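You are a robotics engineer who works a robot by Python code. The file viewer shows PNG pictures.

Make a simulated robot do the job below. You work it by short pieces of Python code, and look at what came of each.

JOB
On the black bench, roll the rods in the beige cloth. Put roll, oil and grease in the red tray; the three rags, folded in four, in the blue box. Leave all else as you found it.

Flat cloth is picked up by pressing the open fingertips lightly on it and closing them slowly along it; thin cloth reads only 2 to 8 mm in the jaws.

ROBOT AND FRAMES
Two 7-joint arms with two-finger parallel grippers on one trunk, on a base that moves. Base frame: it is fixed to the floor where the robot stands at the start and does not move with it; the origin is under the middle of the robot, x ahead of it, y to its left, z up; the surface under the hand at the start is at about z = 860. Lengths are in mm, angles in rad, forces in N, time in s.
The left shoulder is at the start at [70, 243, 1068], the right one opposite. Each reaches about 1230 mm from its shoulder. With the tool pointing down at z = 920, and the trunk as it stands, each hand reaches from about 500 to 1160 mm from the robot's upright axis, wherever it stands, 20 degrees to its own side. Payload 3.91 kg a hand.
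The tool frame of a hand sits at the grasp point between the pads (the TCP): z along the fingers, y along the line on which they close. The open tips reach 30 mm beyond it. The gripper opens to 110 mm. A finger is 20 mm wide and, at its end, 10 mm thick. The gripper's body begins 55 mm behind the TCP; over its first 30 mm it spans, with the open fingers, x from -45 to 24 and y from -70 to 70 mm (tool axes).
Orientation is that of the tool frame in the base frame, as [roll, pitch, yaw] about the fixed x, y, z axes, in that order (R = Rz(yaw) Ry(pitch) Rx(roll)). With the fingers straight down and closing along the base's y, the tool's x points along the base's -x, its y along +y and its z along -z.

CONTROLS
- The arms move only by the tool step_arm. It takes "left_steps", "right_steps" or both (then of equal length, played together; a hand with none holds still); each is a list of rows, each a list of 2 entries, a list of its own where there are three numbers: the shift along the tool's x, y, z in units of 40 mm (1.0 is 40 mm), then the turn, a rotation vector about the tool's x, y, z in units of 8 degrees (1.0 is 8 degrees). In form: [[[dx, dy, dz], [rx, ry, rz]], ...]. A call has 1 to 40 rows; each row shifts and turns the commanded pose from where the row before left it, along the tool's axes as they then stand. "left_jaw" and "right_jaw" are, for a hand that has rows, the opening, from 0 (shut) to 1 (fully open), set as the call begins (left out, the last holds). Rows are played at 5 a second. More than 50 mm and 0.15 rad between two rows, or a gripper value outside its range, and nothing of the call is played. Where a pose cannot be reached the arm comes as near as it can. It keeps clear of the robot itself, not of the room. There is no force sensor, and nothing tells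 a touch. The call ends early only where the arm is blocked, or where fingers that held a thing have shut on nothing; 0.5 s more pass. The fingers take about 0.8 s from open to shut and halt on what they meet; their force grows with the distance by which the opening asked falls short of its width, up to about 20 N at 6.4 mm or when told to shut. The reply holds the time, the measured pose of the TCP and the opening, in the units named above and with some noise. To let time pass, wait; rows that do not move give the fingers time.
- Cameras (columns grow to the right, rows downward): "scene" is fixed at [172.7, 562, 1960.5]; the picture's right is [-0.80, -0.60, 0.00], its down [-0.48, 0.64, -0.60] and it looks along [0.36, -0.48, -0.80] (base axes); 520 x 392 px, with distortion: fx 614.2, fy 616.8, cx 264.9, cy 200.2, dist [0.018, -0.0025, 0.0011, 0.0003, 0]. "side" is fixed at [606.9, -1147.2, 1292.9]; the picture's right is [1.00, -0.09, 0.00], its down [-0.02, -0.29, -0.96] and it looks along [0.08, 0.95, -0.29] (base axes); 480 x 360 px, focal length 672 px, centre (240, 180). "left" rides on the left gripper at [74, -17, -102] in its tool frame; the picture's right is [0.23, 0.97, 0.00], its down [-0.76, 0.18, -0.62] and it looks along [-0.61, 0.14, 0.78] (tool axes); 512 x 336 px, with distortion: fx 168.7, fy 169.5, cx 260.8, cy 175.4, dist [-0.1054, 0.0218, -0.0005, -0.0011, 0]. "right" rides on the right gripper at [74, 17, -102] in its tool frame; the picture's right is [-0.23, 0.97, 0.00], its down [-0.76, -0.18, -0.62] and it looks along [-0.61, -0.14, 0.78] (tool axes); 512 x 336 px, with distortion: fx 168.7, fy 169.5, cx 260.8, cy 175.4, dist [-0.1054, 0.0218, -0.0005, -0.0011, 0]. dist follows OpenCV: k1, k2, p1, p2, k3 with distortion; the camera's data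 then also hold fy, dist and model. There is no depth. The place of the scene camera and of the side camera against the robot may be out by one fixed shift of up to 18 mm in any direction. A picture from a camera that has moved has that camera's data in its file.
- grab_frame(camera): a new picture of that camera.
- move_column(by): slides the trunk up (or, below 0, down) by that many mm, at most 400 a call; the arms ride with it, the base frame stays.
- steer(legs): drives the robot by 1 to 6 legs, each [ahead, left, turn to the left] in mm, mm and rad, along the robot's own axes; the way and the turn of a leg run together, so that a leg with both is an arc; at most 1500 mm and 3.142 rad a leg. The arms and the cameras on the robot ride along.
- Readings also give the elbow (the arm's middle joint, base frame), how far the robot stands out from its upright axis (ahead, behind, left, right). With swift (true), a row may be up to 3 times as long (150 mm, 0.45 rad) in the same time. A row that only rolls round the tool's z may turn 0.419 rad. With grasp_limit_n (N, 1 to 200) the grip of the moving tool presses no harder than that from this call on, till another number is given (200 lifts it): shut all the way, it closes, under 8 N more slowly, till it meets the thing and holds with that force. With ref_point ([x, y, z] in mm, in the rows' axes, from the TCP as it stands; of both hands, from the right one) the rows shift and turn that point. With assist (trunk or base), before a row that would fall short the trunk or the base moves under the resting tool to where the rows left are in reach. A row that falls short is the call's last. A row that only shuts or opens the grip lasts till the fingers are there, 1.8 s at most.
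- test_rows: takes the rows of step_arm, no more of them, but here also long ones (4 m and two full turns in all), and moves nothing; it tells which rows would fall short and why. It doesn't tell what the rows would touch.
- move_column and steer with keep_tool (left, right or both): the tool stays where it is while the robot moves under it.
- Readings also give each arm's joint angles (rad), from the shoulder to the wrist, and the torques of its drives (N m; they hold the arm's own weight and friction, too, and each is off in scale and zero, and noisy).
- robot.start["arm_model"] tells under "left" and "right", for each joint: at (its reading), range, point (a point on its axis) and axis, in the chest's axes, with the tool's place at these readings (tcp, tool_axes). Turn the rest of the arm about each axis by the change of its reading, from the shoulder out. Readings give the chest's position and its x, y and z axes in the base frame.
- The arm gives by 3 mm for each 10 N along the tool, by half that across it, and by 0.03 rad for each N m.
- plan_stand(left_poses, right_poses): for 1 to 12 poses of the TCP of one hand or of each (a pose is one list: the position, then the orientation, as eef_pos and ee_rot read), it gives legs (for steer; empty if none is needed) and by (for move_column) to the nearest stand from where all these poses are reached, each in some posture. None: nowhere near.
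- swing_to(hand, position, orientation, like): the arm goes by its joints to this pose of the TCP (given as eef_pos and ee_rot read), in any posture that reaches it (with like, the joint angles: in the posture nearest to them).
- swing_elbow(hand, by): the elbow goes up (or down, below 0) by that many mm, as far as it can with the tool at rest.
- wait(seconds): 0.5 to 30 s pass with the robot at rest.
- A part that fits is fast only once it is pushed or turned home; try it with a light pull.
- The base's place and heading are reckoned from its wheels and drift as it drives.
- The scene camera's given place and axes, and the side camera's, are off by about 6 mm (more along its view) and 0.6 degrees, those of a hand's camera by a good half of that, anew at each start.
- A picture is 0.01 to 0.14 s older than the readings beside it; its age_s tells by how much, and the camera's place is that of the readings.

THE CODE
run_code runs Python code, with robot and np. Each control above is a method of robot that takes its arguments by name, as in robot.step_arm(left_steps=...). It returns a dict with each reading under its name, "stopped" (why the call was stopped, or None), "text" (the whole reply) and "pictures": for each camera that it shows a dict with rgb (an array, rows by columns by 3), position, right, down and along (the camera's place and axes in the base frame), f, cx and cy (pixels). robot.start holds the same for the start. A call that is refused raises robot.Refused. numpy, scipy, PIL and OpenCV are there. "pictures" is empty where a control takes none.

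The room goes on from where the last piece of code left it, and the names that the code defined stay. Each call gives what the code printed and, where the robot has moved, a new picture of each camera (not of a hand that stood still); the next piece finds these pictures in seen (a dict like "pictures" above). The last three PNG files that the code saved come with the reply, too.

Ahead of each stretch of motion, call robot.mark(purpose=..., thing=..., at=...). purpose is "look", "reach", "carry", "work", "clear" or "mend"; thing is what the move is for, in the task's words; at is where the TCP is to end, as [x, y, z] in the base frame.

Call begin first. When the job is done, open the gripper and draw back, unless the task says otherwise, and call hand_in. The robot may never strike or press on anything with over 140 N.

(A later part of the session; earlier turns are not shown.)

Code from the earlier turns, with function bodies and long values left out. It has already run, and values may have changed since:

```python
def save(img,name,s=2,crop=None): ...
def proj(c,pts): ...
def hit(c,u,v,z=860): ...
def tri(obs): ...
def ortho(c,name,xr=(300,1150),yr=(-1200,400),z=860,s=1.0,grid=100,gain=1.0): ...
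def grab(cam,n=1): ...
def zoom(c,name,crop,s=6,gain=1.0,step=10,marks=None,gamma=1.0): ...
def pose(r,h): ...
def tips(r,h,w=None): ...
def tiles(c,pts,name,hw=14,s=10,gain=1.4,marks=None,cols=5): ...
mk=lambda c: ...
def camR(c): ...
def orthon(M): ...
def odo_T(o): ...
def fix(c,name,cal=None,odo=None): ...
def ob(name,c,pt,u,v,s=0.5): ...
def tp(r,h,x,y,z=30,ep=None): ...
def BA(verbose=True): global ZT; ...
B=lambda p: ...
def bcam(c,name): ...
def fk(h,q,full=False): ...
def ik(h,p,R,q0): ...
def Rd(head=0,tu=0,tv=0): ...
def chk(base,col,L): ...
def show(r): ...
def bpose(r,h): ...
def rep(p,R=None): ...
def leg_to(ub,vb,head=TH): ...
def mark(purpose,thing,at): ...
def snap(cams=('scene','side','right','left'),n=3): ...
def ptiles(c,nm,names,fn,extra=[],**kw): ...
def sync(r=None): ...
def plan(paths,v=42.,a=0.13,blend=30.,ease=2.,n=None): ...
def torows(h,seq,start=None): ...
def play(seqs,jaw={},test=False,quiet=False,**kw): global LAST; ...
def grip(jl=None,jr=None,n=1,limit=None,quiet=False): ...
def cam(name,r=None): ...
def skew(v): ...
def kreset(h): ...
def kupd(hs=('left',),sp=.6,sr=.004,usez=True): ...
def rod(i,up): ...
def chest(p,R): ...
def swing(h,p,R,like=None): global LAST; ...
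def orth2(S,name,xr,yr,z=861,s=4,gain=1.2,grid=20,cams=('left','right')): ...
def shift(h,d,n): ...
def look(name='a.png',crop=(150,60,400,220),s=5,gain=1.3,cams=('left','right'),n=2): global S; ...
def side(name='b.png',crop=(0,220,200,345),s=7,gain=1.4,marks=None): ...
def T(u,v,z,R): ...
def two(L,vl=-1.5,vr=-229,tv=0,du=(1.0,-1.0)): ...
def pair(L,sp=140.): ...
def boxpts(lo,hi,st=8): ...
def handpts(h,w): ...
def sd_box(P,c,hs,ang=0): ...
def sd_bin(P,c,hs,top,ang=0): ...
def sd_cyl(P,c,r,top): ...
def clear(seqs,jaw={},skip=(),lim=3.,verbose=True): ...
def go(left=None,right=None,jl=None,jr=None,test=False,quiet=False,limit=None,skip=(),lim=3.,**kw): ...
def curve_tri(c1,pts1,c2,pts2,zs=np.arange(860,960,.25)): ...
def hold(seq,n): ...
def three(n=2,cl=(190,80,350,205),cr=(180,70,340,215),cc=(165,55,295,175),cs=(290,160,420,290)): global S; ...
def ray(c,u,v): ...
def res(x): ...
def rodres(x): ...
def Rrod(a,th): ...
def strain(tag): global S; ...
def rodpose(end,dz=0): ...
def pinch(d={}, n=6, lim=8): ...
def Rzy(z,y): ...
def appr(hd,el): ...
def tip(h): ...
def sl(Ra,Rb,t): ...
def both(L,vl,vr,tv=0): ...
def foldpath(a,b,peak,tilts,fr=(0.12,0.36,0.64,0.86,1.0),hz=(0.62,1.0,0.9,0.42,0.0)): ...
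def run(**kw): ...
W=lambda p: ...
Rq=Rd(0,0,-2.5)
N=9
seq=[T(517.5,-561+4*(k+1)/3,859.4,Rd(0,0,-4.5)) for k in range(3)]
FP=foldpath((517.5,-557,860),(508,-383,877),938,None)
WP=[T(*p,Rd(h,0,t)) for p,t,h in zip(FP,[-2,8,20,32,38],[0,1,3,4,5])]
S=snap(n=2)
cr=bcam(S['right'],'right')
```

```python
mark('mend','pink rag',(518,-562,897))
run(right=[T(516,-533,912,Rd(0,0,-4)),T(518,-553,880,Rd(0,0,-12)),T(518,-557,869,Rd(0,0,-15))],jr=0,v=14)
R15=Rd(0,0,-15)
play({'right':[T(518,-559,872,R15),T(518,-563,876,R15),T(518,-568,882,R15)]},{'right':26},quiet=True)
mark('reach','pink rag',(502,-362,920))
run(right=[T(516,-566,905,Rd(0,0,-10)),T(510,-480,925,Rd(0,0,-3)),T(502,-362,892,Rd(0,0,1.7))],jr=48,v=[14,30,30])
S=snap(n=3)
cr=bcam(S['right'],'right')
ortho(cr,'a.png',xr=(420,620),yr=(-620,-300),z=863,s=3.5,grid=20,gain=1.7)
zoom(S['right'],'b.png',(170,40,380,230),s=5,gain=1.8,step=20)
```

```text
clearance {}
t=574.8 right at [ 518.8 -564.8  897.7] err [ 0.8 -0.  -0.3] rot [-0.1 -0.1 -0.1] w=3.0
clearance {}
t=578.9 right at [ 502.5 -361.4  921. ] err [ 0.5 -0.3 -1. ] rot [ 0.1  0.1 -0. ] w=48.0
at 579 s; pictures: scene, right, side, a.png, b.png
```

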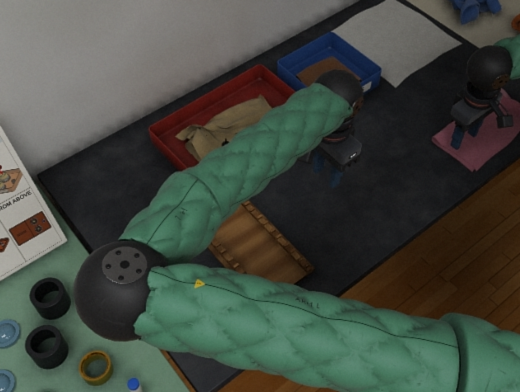

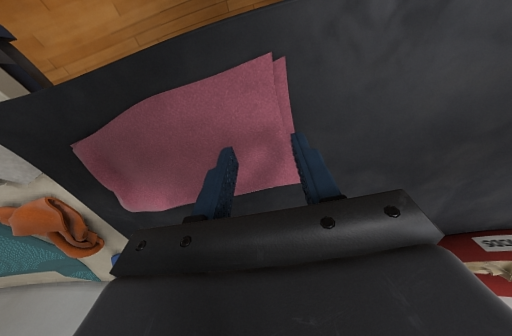

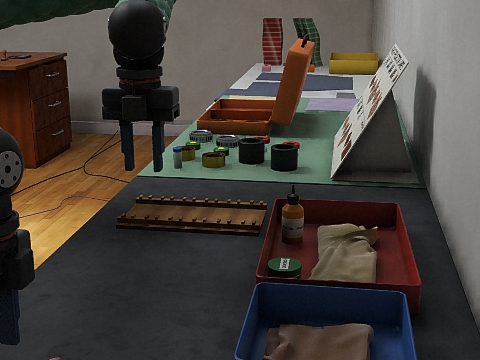

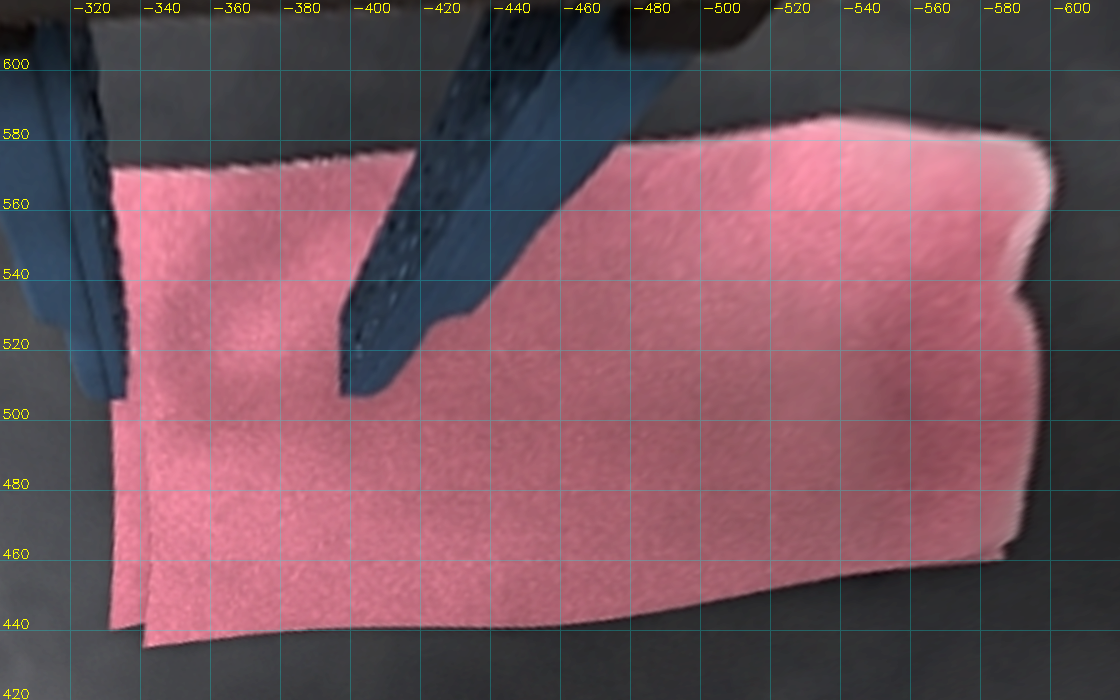

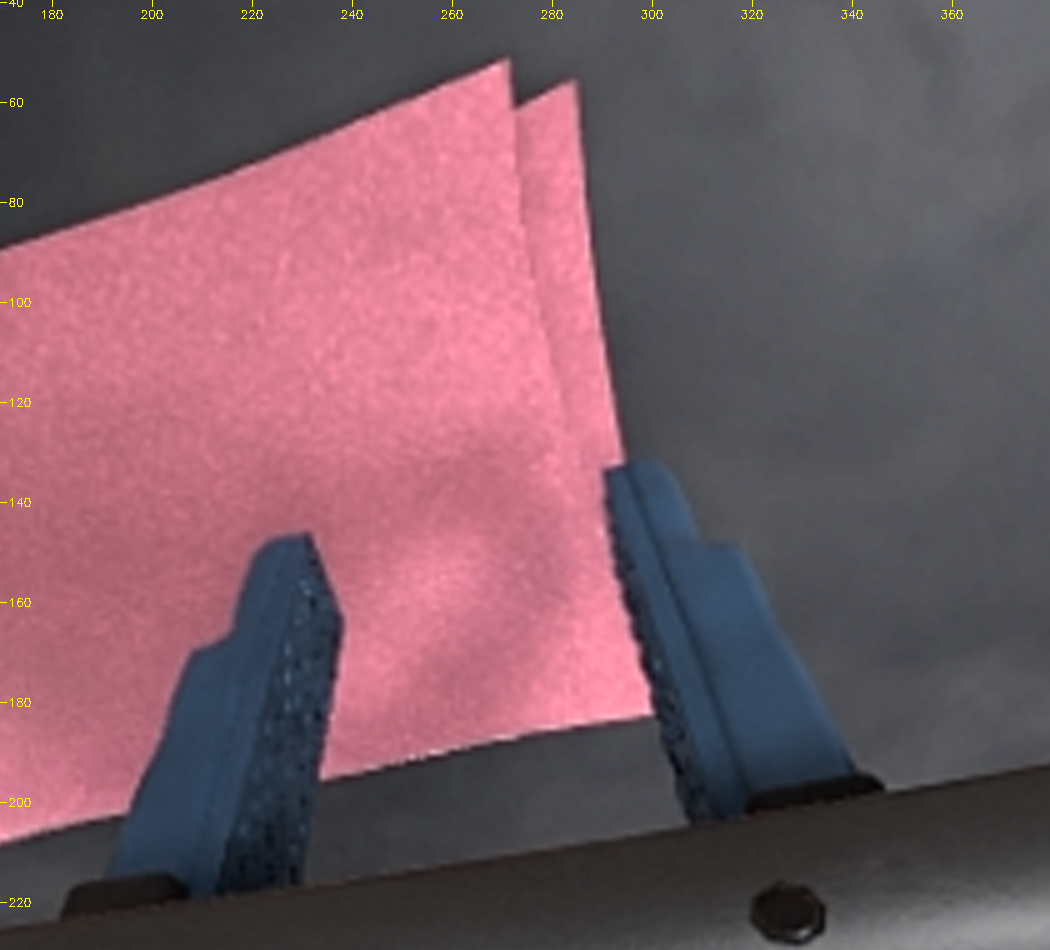

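```python
S=snap(('right','scene'),n=4)
zoom(S['right'],'a.png',(60,100,200,225),s=8,gain=2.0,step=10)
zoom(S['scene'],'b.png',(430,60,520,180),s=8,gain=1.8,step=10)
cr=bcam(S['right'],'right')
for p in [(277,100),(281,120),(284,133),(290,100),(294,130)]: print(p,hit(cr,*p,863).round(1),hit(cr,*p,861.5).round(1))
```

```text
(277, 100) [ 472.2 -342.9  863. ] [ 472.6 -342.9  861.5]
(281, 120) [ 490.8 -342.5  863. ] [ 491.4 -342.5  861.5]
(284, 133) [ 504.4 -341.7  863. ] [ 505.1 -341.7  861.5]
(290, 100) [ 474.6 -331.8  863. ] [ 475.  -331.7  861.5]
(294, 130) [ 503.3 -331.7  863. ] [ 504.  -331.6  861.5]
at 579 s; pictures: a.png, b.png
```

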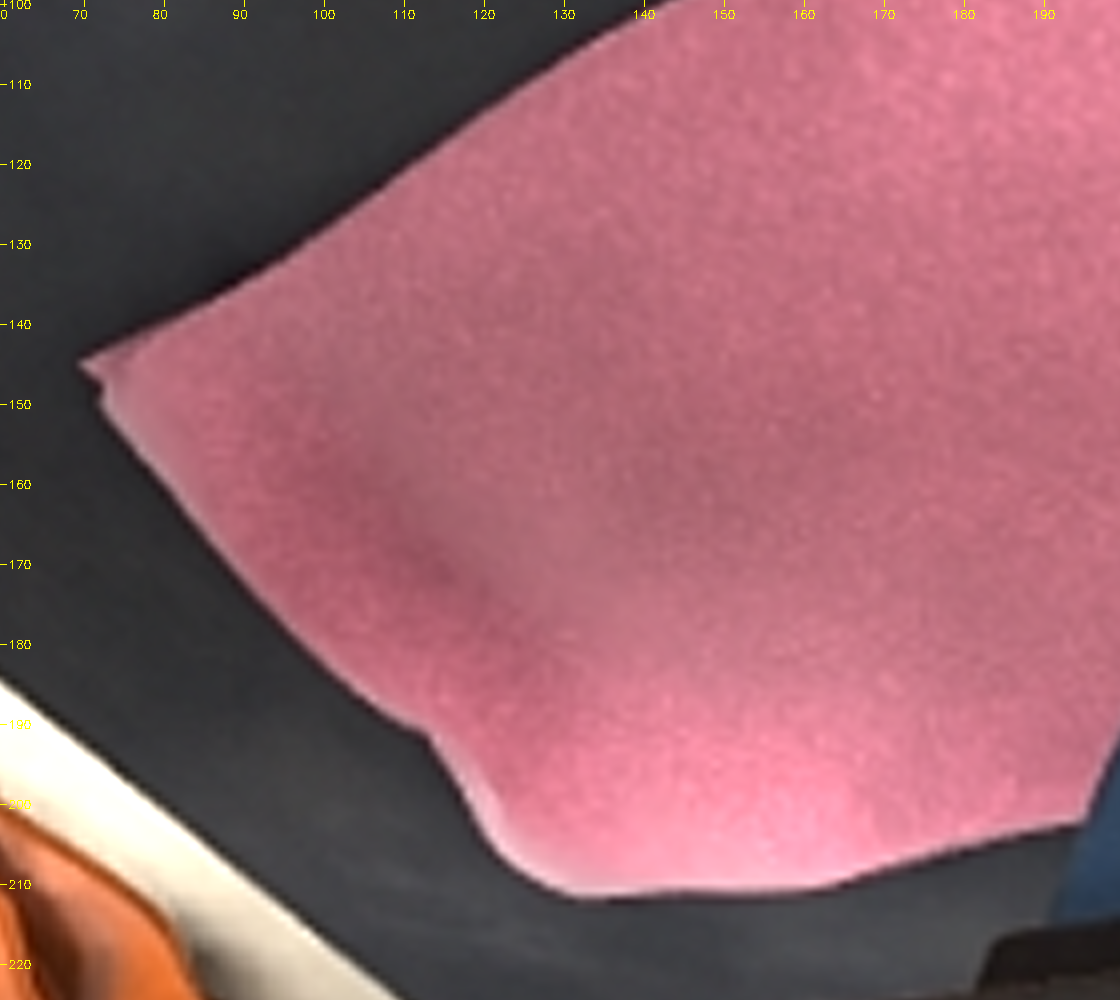

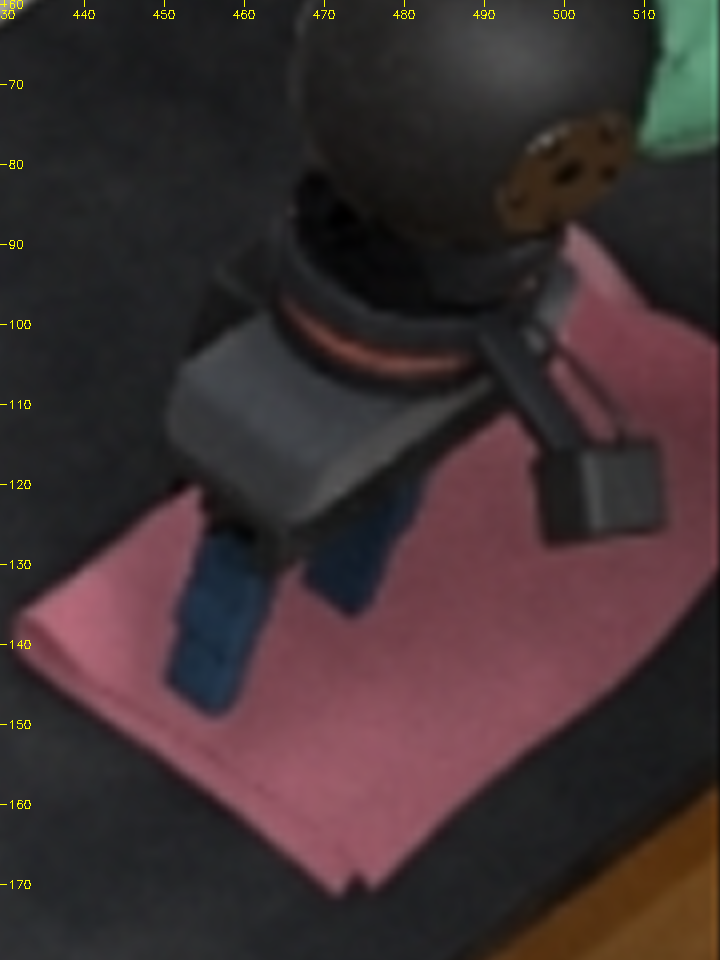

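```python
Rq=Rd(0,0,1.7)
go(right=[T(502.5,-364,873,Rq),T(502.5,-364.5,860.5,Rq)],v=[12,5],jr=48)
play({'right':[T(502.5,-368.5,860.5,Rd(0,0,2.1)),T(502.5,-372.5,860.5,Rd(0,0,2.4))]},{'right':32},grasp_limit_n=200)
S=snap(('right',),n=2)
zoom(S['right'],'a.png',(170,40,380,230),s=5,gain=1.8,step=20)
```

```text
clearance {}
t=580.3 right at [ 502.9 -364.1  893.2] err [ 0.4 -0.5  2.7] rot [0.2 0.  0.1] w=47.5
t=581.2 right at [ 502.9 -370.9  893.2] err [0.4 0.4 2.7] rot [ 0.5 -0.2  0.2] w=32.0
at 581 s; pictures: scene, right, side, a.png
```

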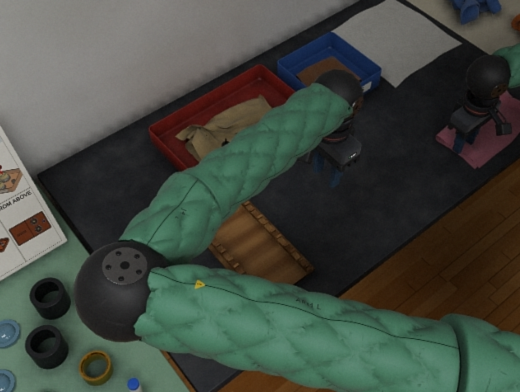

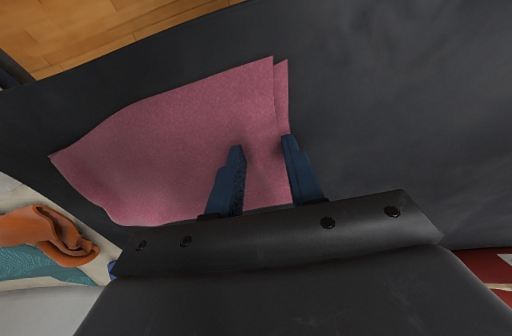

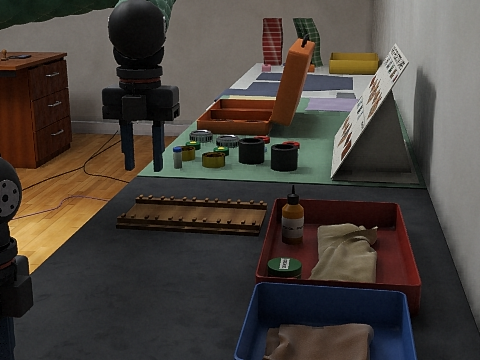

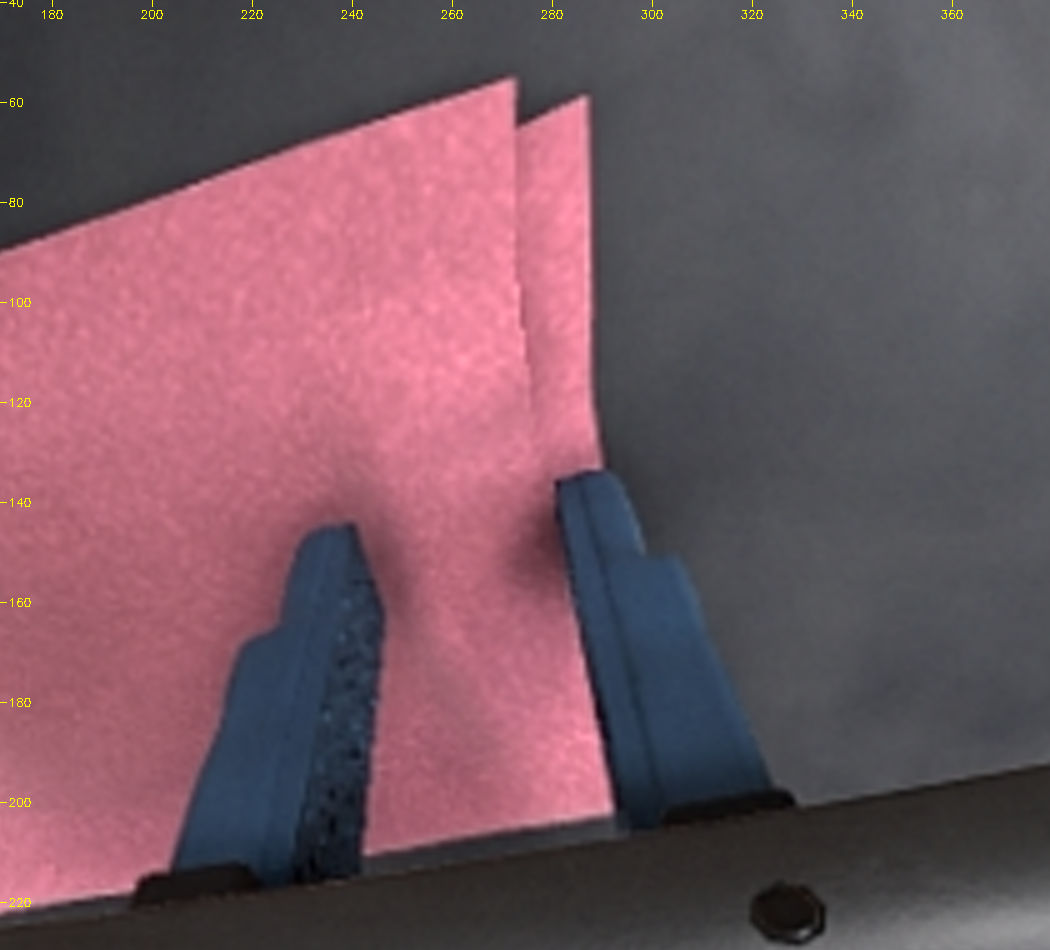

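```python
S=snap(('right','scene'),n=4)
cr=bcam(S['right'],'right')
ortho(cr,'a.png',xr=(420,620),yr=(-620,-300),z=863,s=3.5,grid=20,gain=1.7)
zoom(S['scene'],'b.png',(420,80,520,180),s=9,gain=1.8,step=10)
```

```text
at 581 s; pictures: a.png, b.png
```

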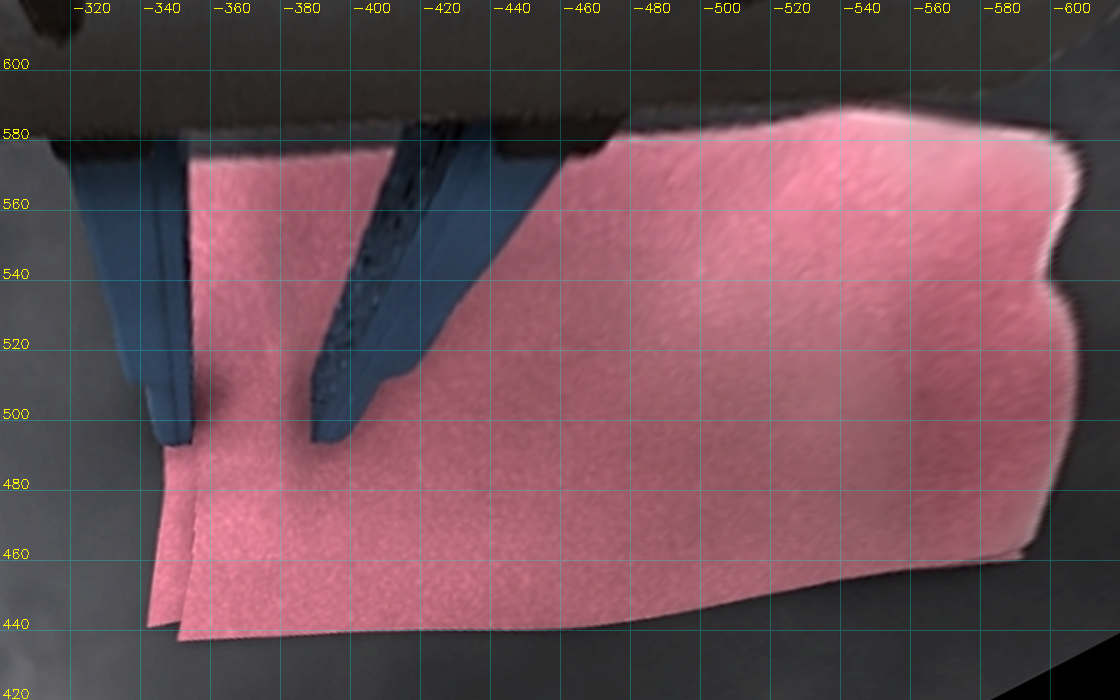

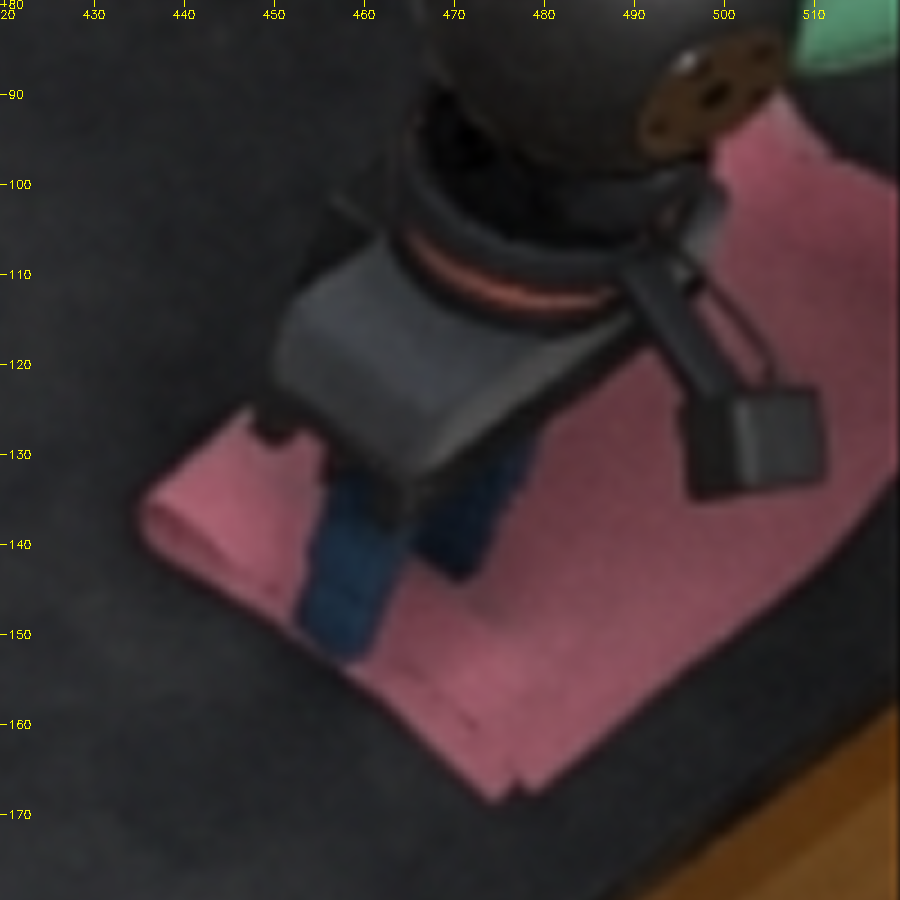

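```python
play({'right':[T(502.5,-376,860.5,Rd(0,0,2.2)),T(502.5,-379,860.5,Rd(0,0,2.0))]},{'right':46})
play({'right':hold([T(502.5,-378.5,860,Rd(0,0,1.0)),T(502.5,-378,859.3,Rd(0,0,0.2))],1)},{'right':46})
S=snap(('right',),n=2)
zoom(S['right'],'a.png',(170,40,380,230),s=5,gain=1.8,step=20)
```

```text
t=582.0 right at [ 503.1 -377.8  893.4] err [0.6 0.1 2.9] rot [0.2 0.  0.3] w=46.5
t=582.7 right at [ 502.9 -378.4  892.6] err [ 0.4 -0.5  3.3] rot [ 0.3 -0.1  0.1] w=46.0
at 583 s; pictures: scene, right, side, a.png
```

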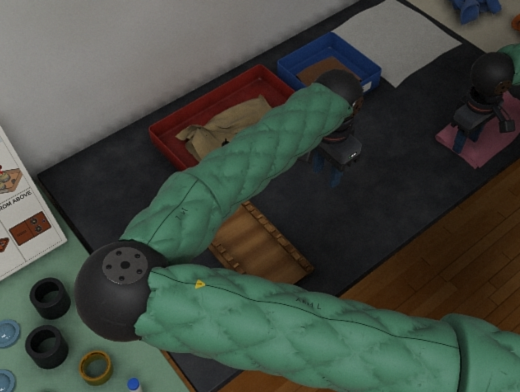

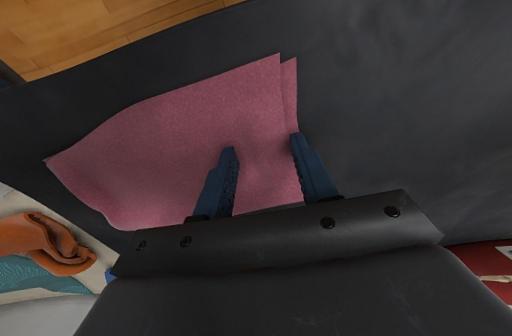

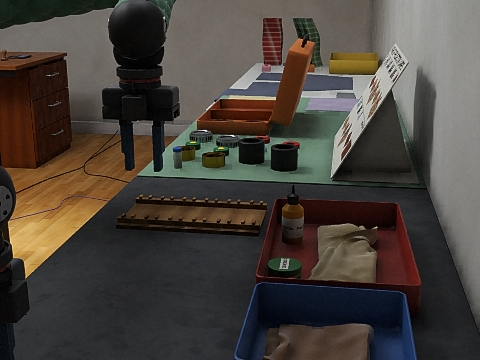

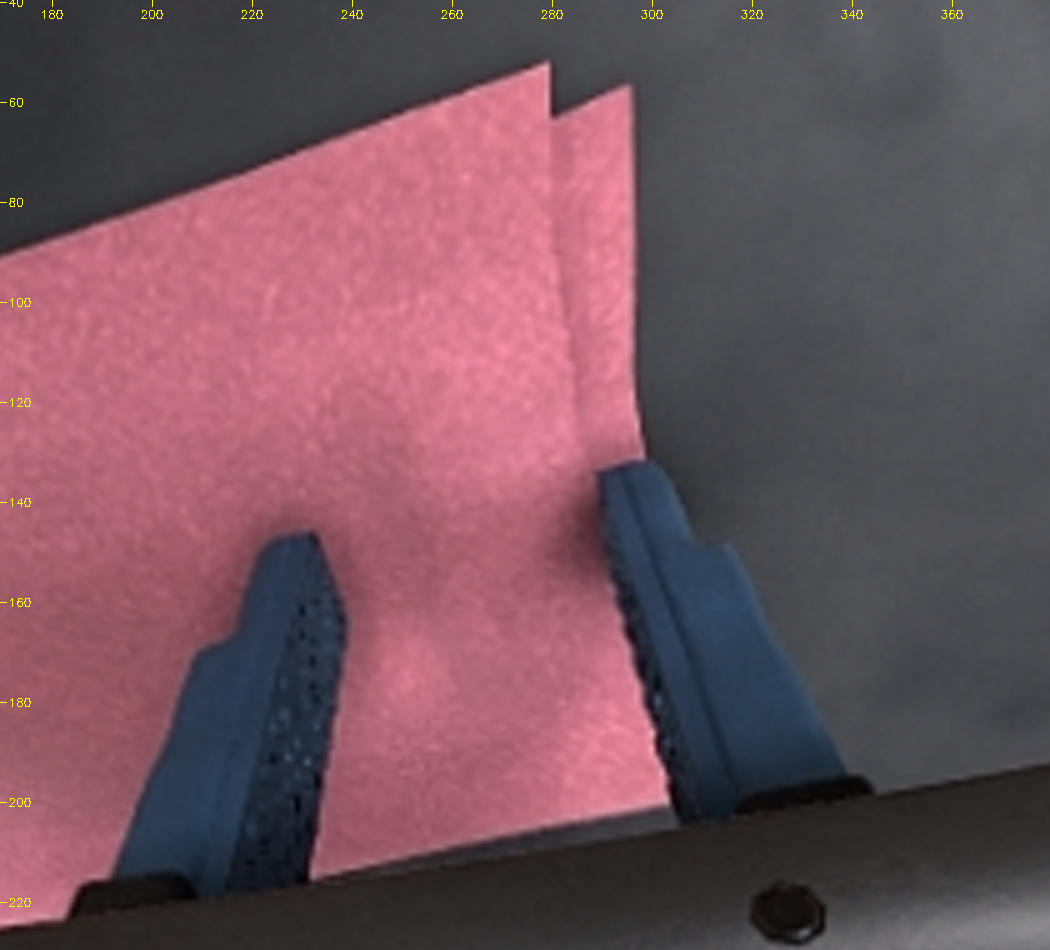

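```python
play({'right':hold([T(502.5,-379,859.0,Rd(0,0,0.6)),T(502.5,-381,859.0,Rd(0,0,0.7))],1)},{'right':28})
S=snap(('right',),n=2)
zoom(S['right'],'a.png',(170,40,380,230),s=5,gain=1.8,step=20)
```

```text
t=583.6 right at [ 502.8 -380.1  892.7] err [0.3 0.6 3.7] rot [ 0.4 -0.4  0.3] w=27.5
at 584 s; pictures: scene, right, side, a.png
```

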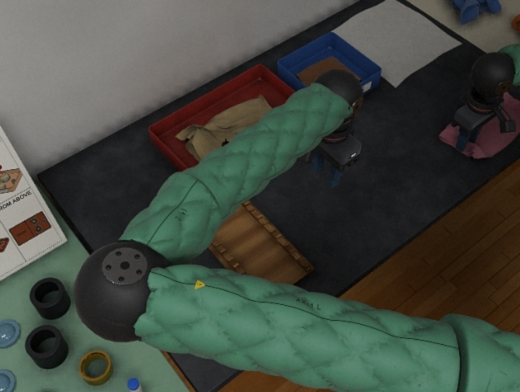

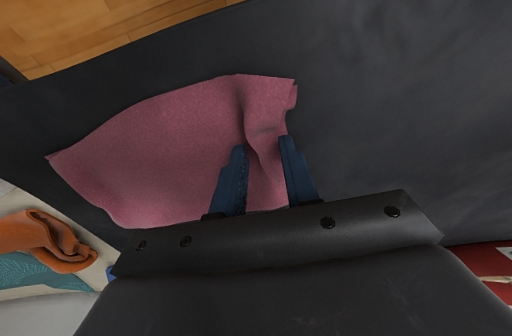

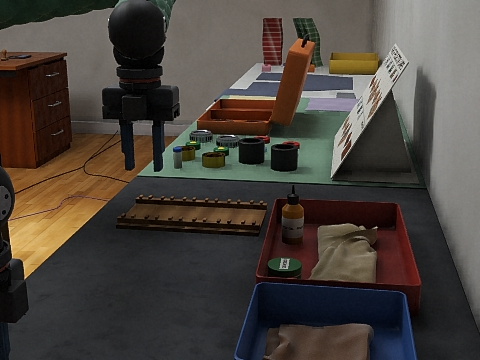

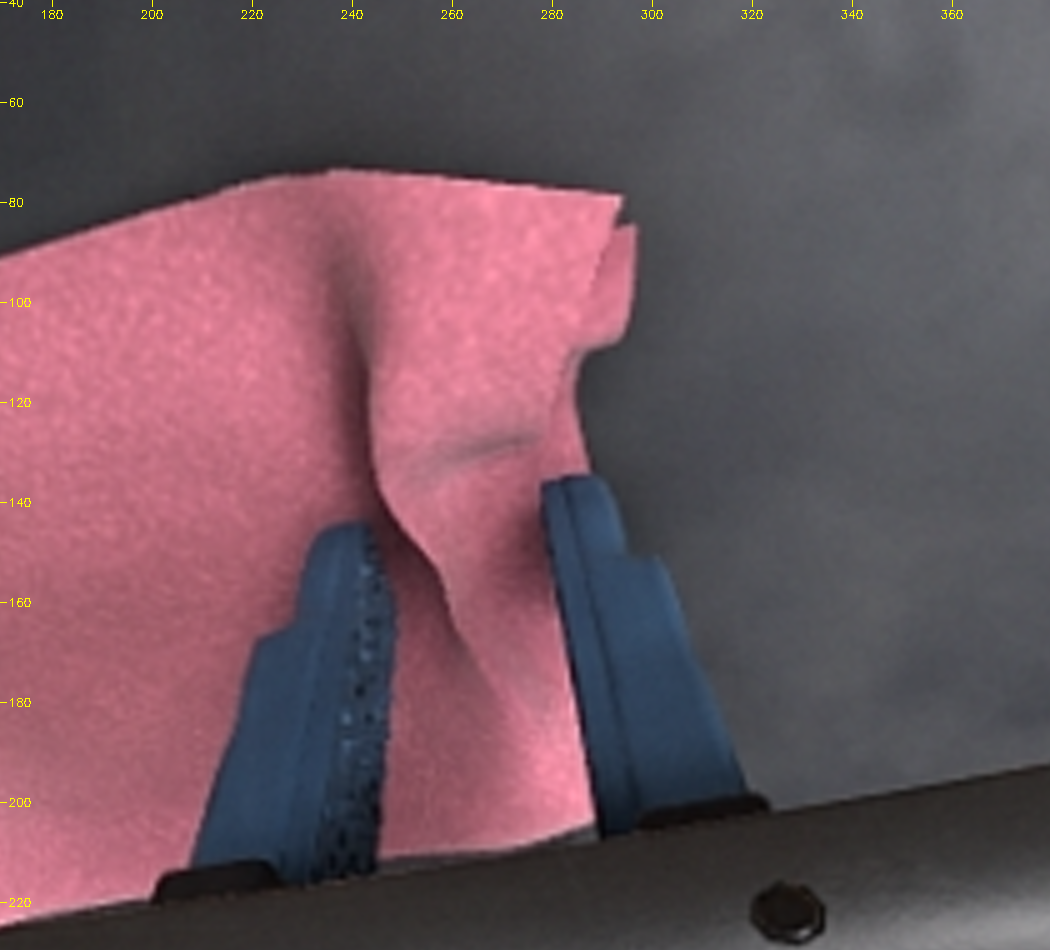

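```python
play({'right':hold([T(502.5,-383,859.2,Rd(0,0,0.9)),T(502.5,-385,859.5,Rd(0,0,1.1))],3)},{'right':0},grasp_limit_n=200)
mark('work','pink rag',(514,-560,900))
FP=foldpath((502.5,-385,860),(514,-541,879),925,None)
WP=[T(*p,Rd(h,0,t)) for p,t,h in zip(FP,[0,-8,-20,-32,-38],[0,1,2,4,5])]
go(right=WP,test=True,v=14)
run(right=WP[:2],jr=0,v=14,limit=200)
S=snap(n=2)
zoom(S['right'],'a.png',(60,20,360,240),s=3.6,gain=1.8,step=20)
cr=bcam(S['right'],'right')
ortho(cr,'b.png',xr=(400,620),yr=(-640,-340),z=863,s=3.5,grid=20,gain=1.7)
zoom(S['scene'],'c.png',(410,50,520,190),s=7,gain=1.8,step=20)
```

```text
t=585.0 right at [ 503.4 -384.6  892.8] err [ 0.9 -0.2  3.3] rot [0.1 0.  0.1] w=2.5
clearance {}
18 rows: every row is in reach
clearance {}
t=587.5 right at [ 506.8 -445.5  953.9] err [ 0.1 -0.2 -0.8] rot [-0.2  0.3  0. ] w=2.5
at 588 s; pictures: scene, right, side, a.png, b.png, c.png
```

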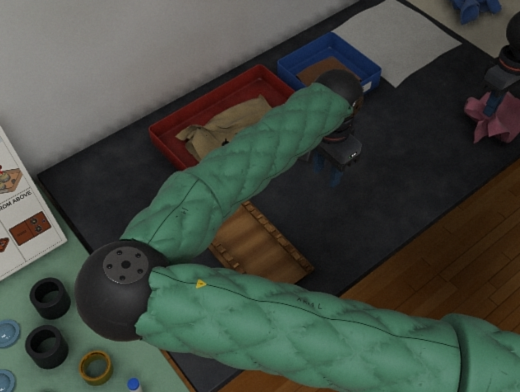

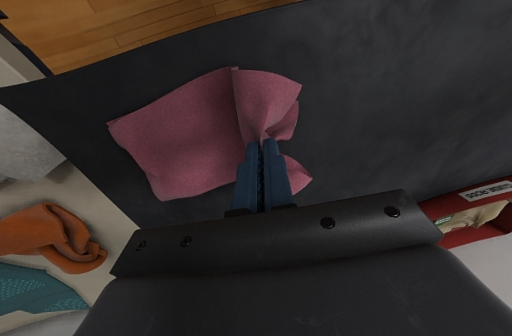

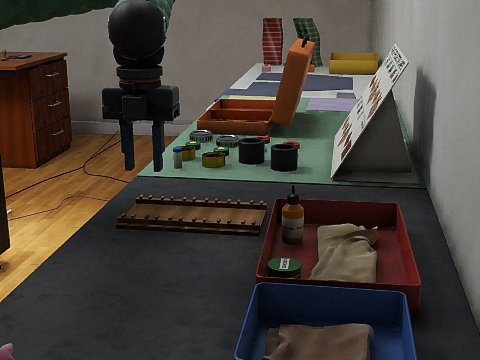

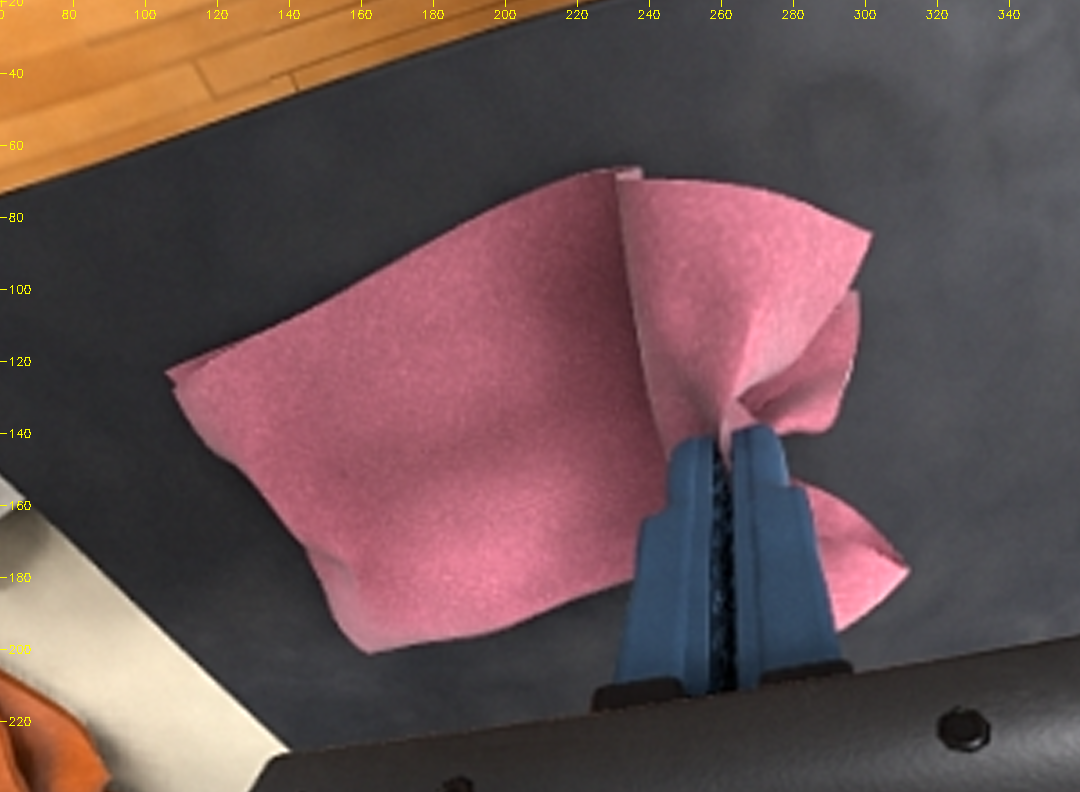

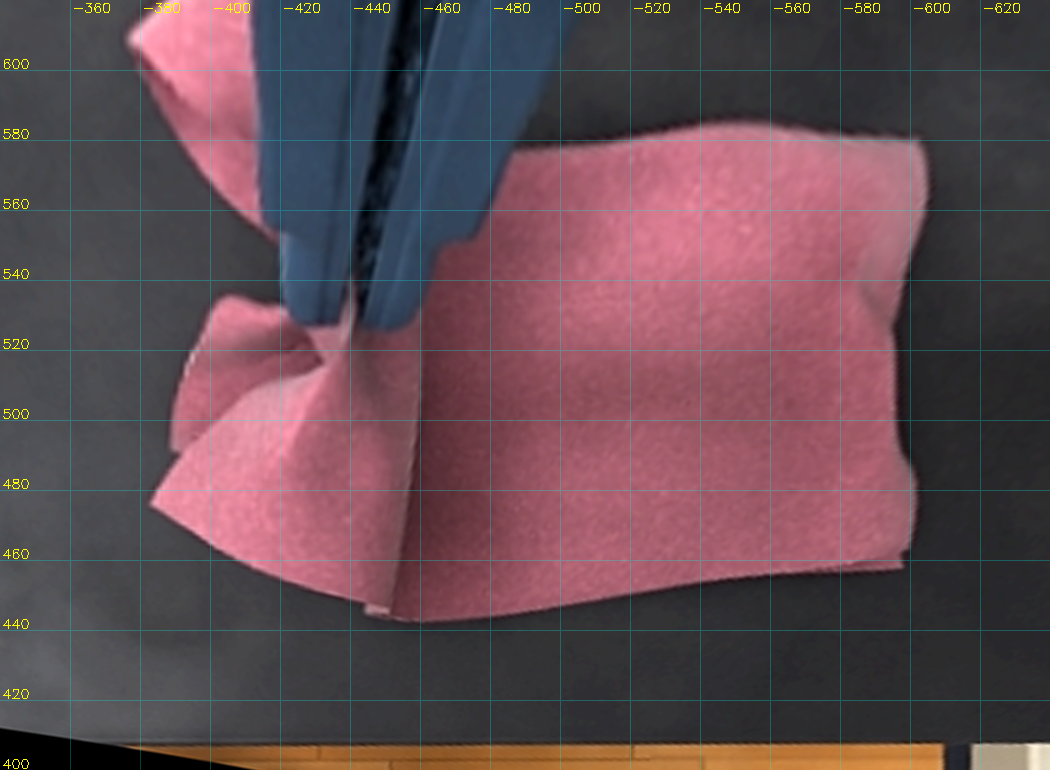

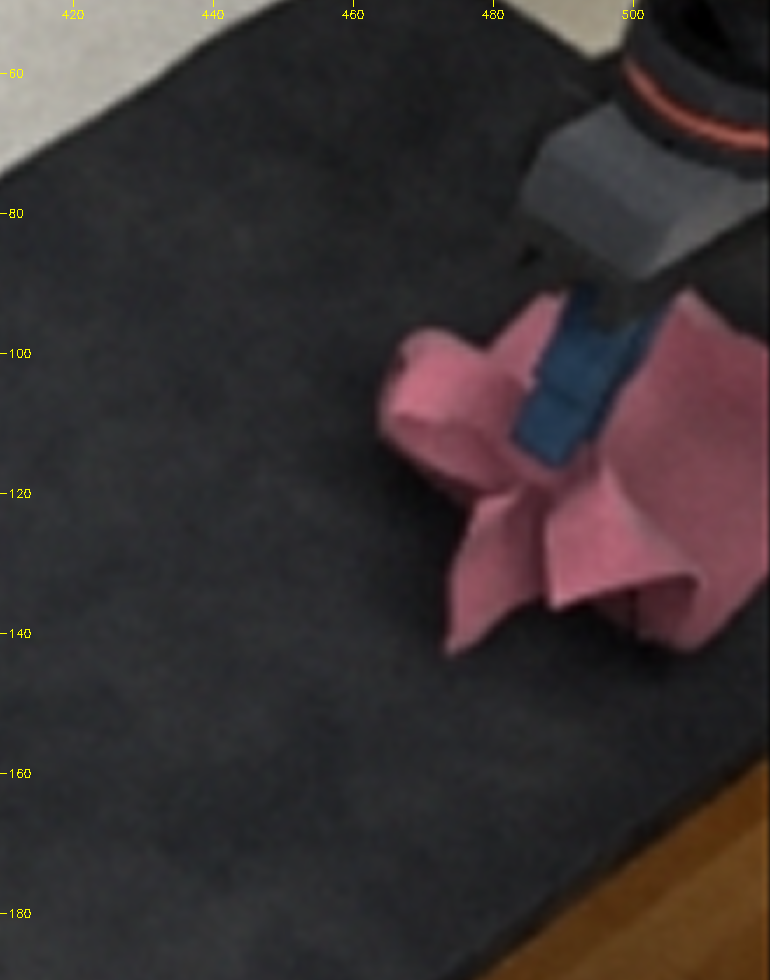

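```python
S=snap(n=4)
cr=bcam(S['right'],'right');cs=bcam(S['scene'],'scene')
print('bottom corner',tri([(cs,473.7,143),(cr,298,101)]))
print('top corner',tri([(cs,488.3,136.3),(cr,301.7,85)]))
print('bottom edge bend',tri([(cs,478,121),(cr,291,139)]))
print('spine',tri([(cs,465,107),(cr,312,178)]))
zoom(S['right'],'a.png',(220,60,330,200),s=8,gain=1.8,step=10)
zoom(S['scene'],'b.png',(455,80,520,155),s=14,gain=1.9,step=10)
zoom(S['left'],'c.png',(200,160,340,230),s=8,gain=1.8,step=10)
print(tip('right'))
```

```text
bottom corner (array([ 488.5, -391.4,  871.6]), [1.1074235035852678, 1.107423503585454])
top corner (array([ 465.6, -398.4,  909.5]), [0.9103665718376335, 0.9103665718375059])
bottom edge bend (array([ 508.6, -413.4,  913.6]), [0.5145726835170489, 0.5145726835173025])
spine (array([ 544.4, -402.7,  934.9]), [1.2742568052143717, 1.2742568052142824])
[ 506.6 -441.2  925. ]
at 588 s; pictures: a.png, b.png, c.png
```

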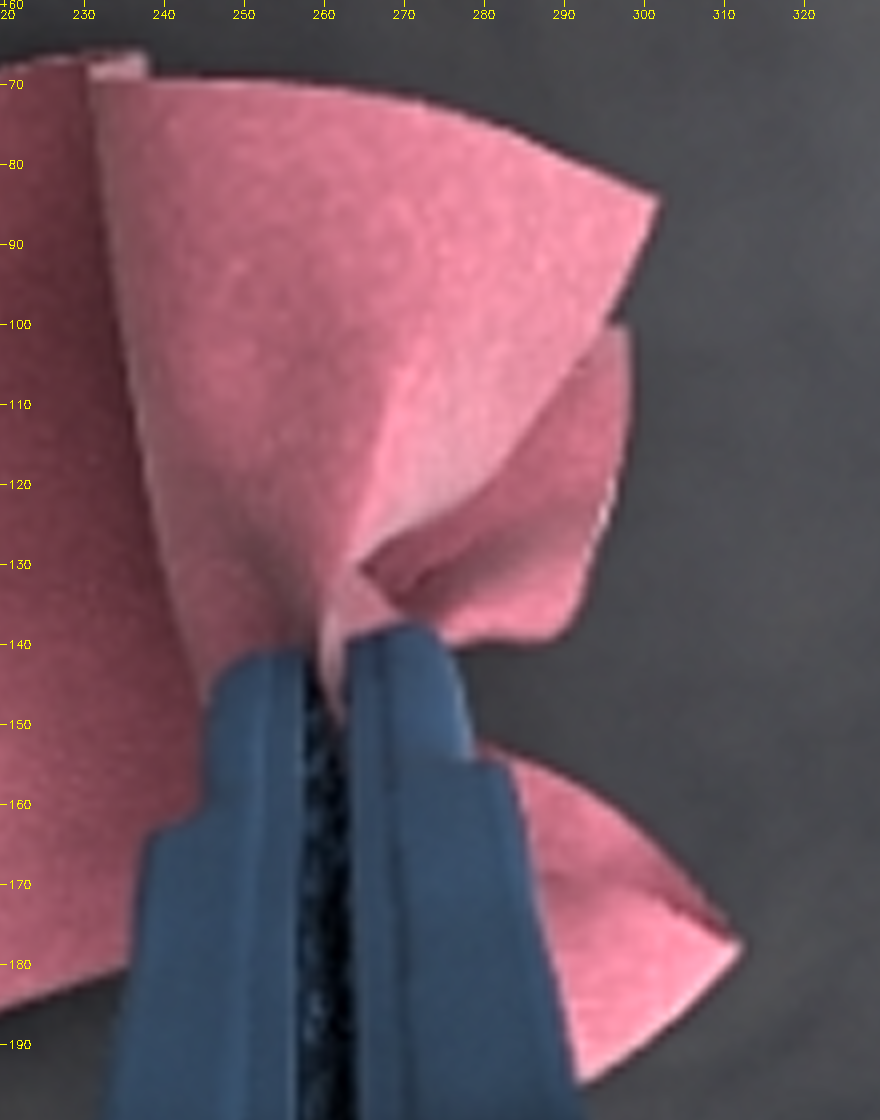

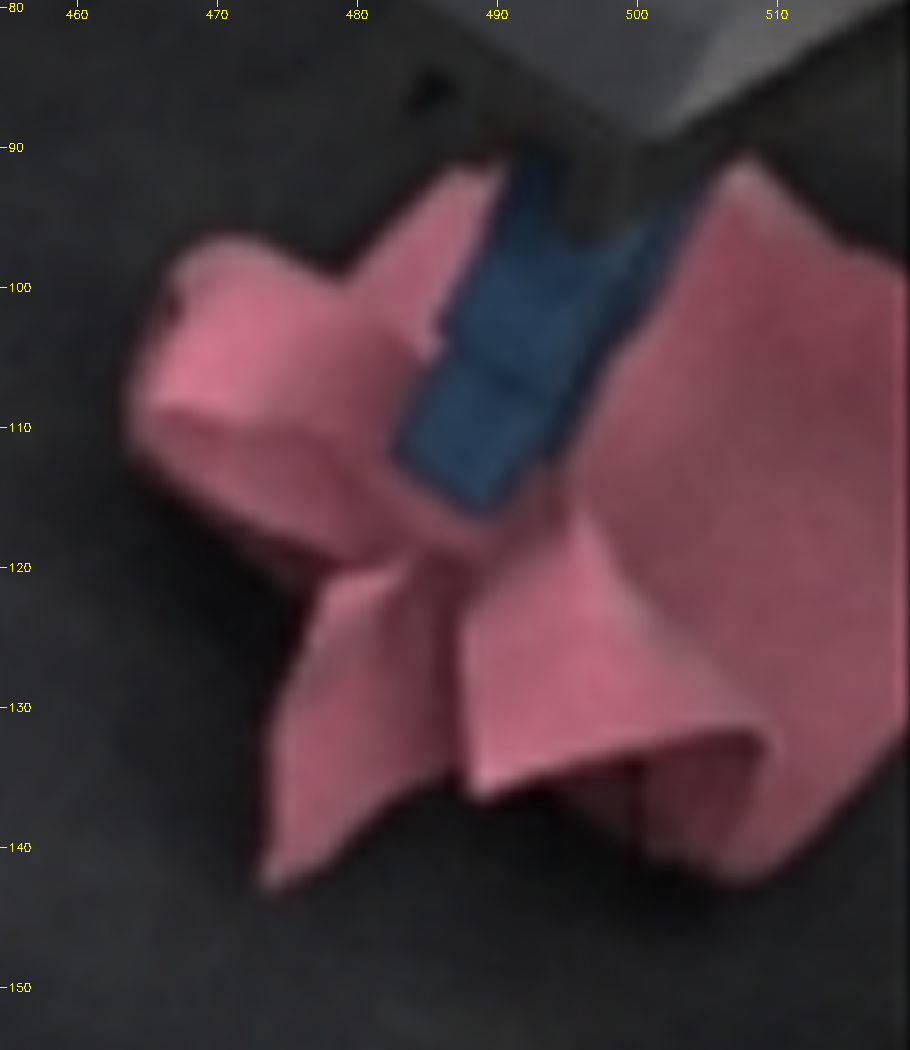

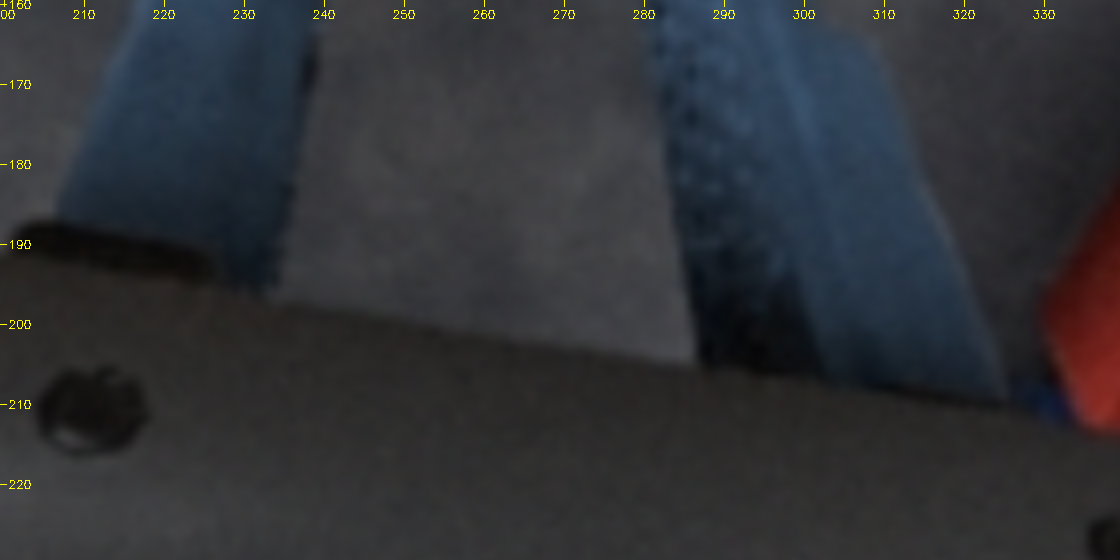

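```python
WP=[T(510,-490,922,Rd(2,0,-20)),T(513,-527,901,Rd(4,0,-33)),T(514,-547,880,Rd(5,0,-42))]
run(right=WP,jr=0,v=14,limit=200)
S=snap(n=3)
zoom(S['right'],'a.png',(160,30,400,230),s=4.5,gain=1.8,step=20)
zoom(S['scene'],'b.png',(455,70,520,155),s=11,gain=1.9,step=10)
```

```text
clearance {}
t=590.4 right at [ 513.5 -567.2  902.4] err [-0.5 -0.1  0.1] rot [-0.1  0.  -0.1] w=2.5
at 590 s; pictures: scene, right, side, a.png, b.png
```

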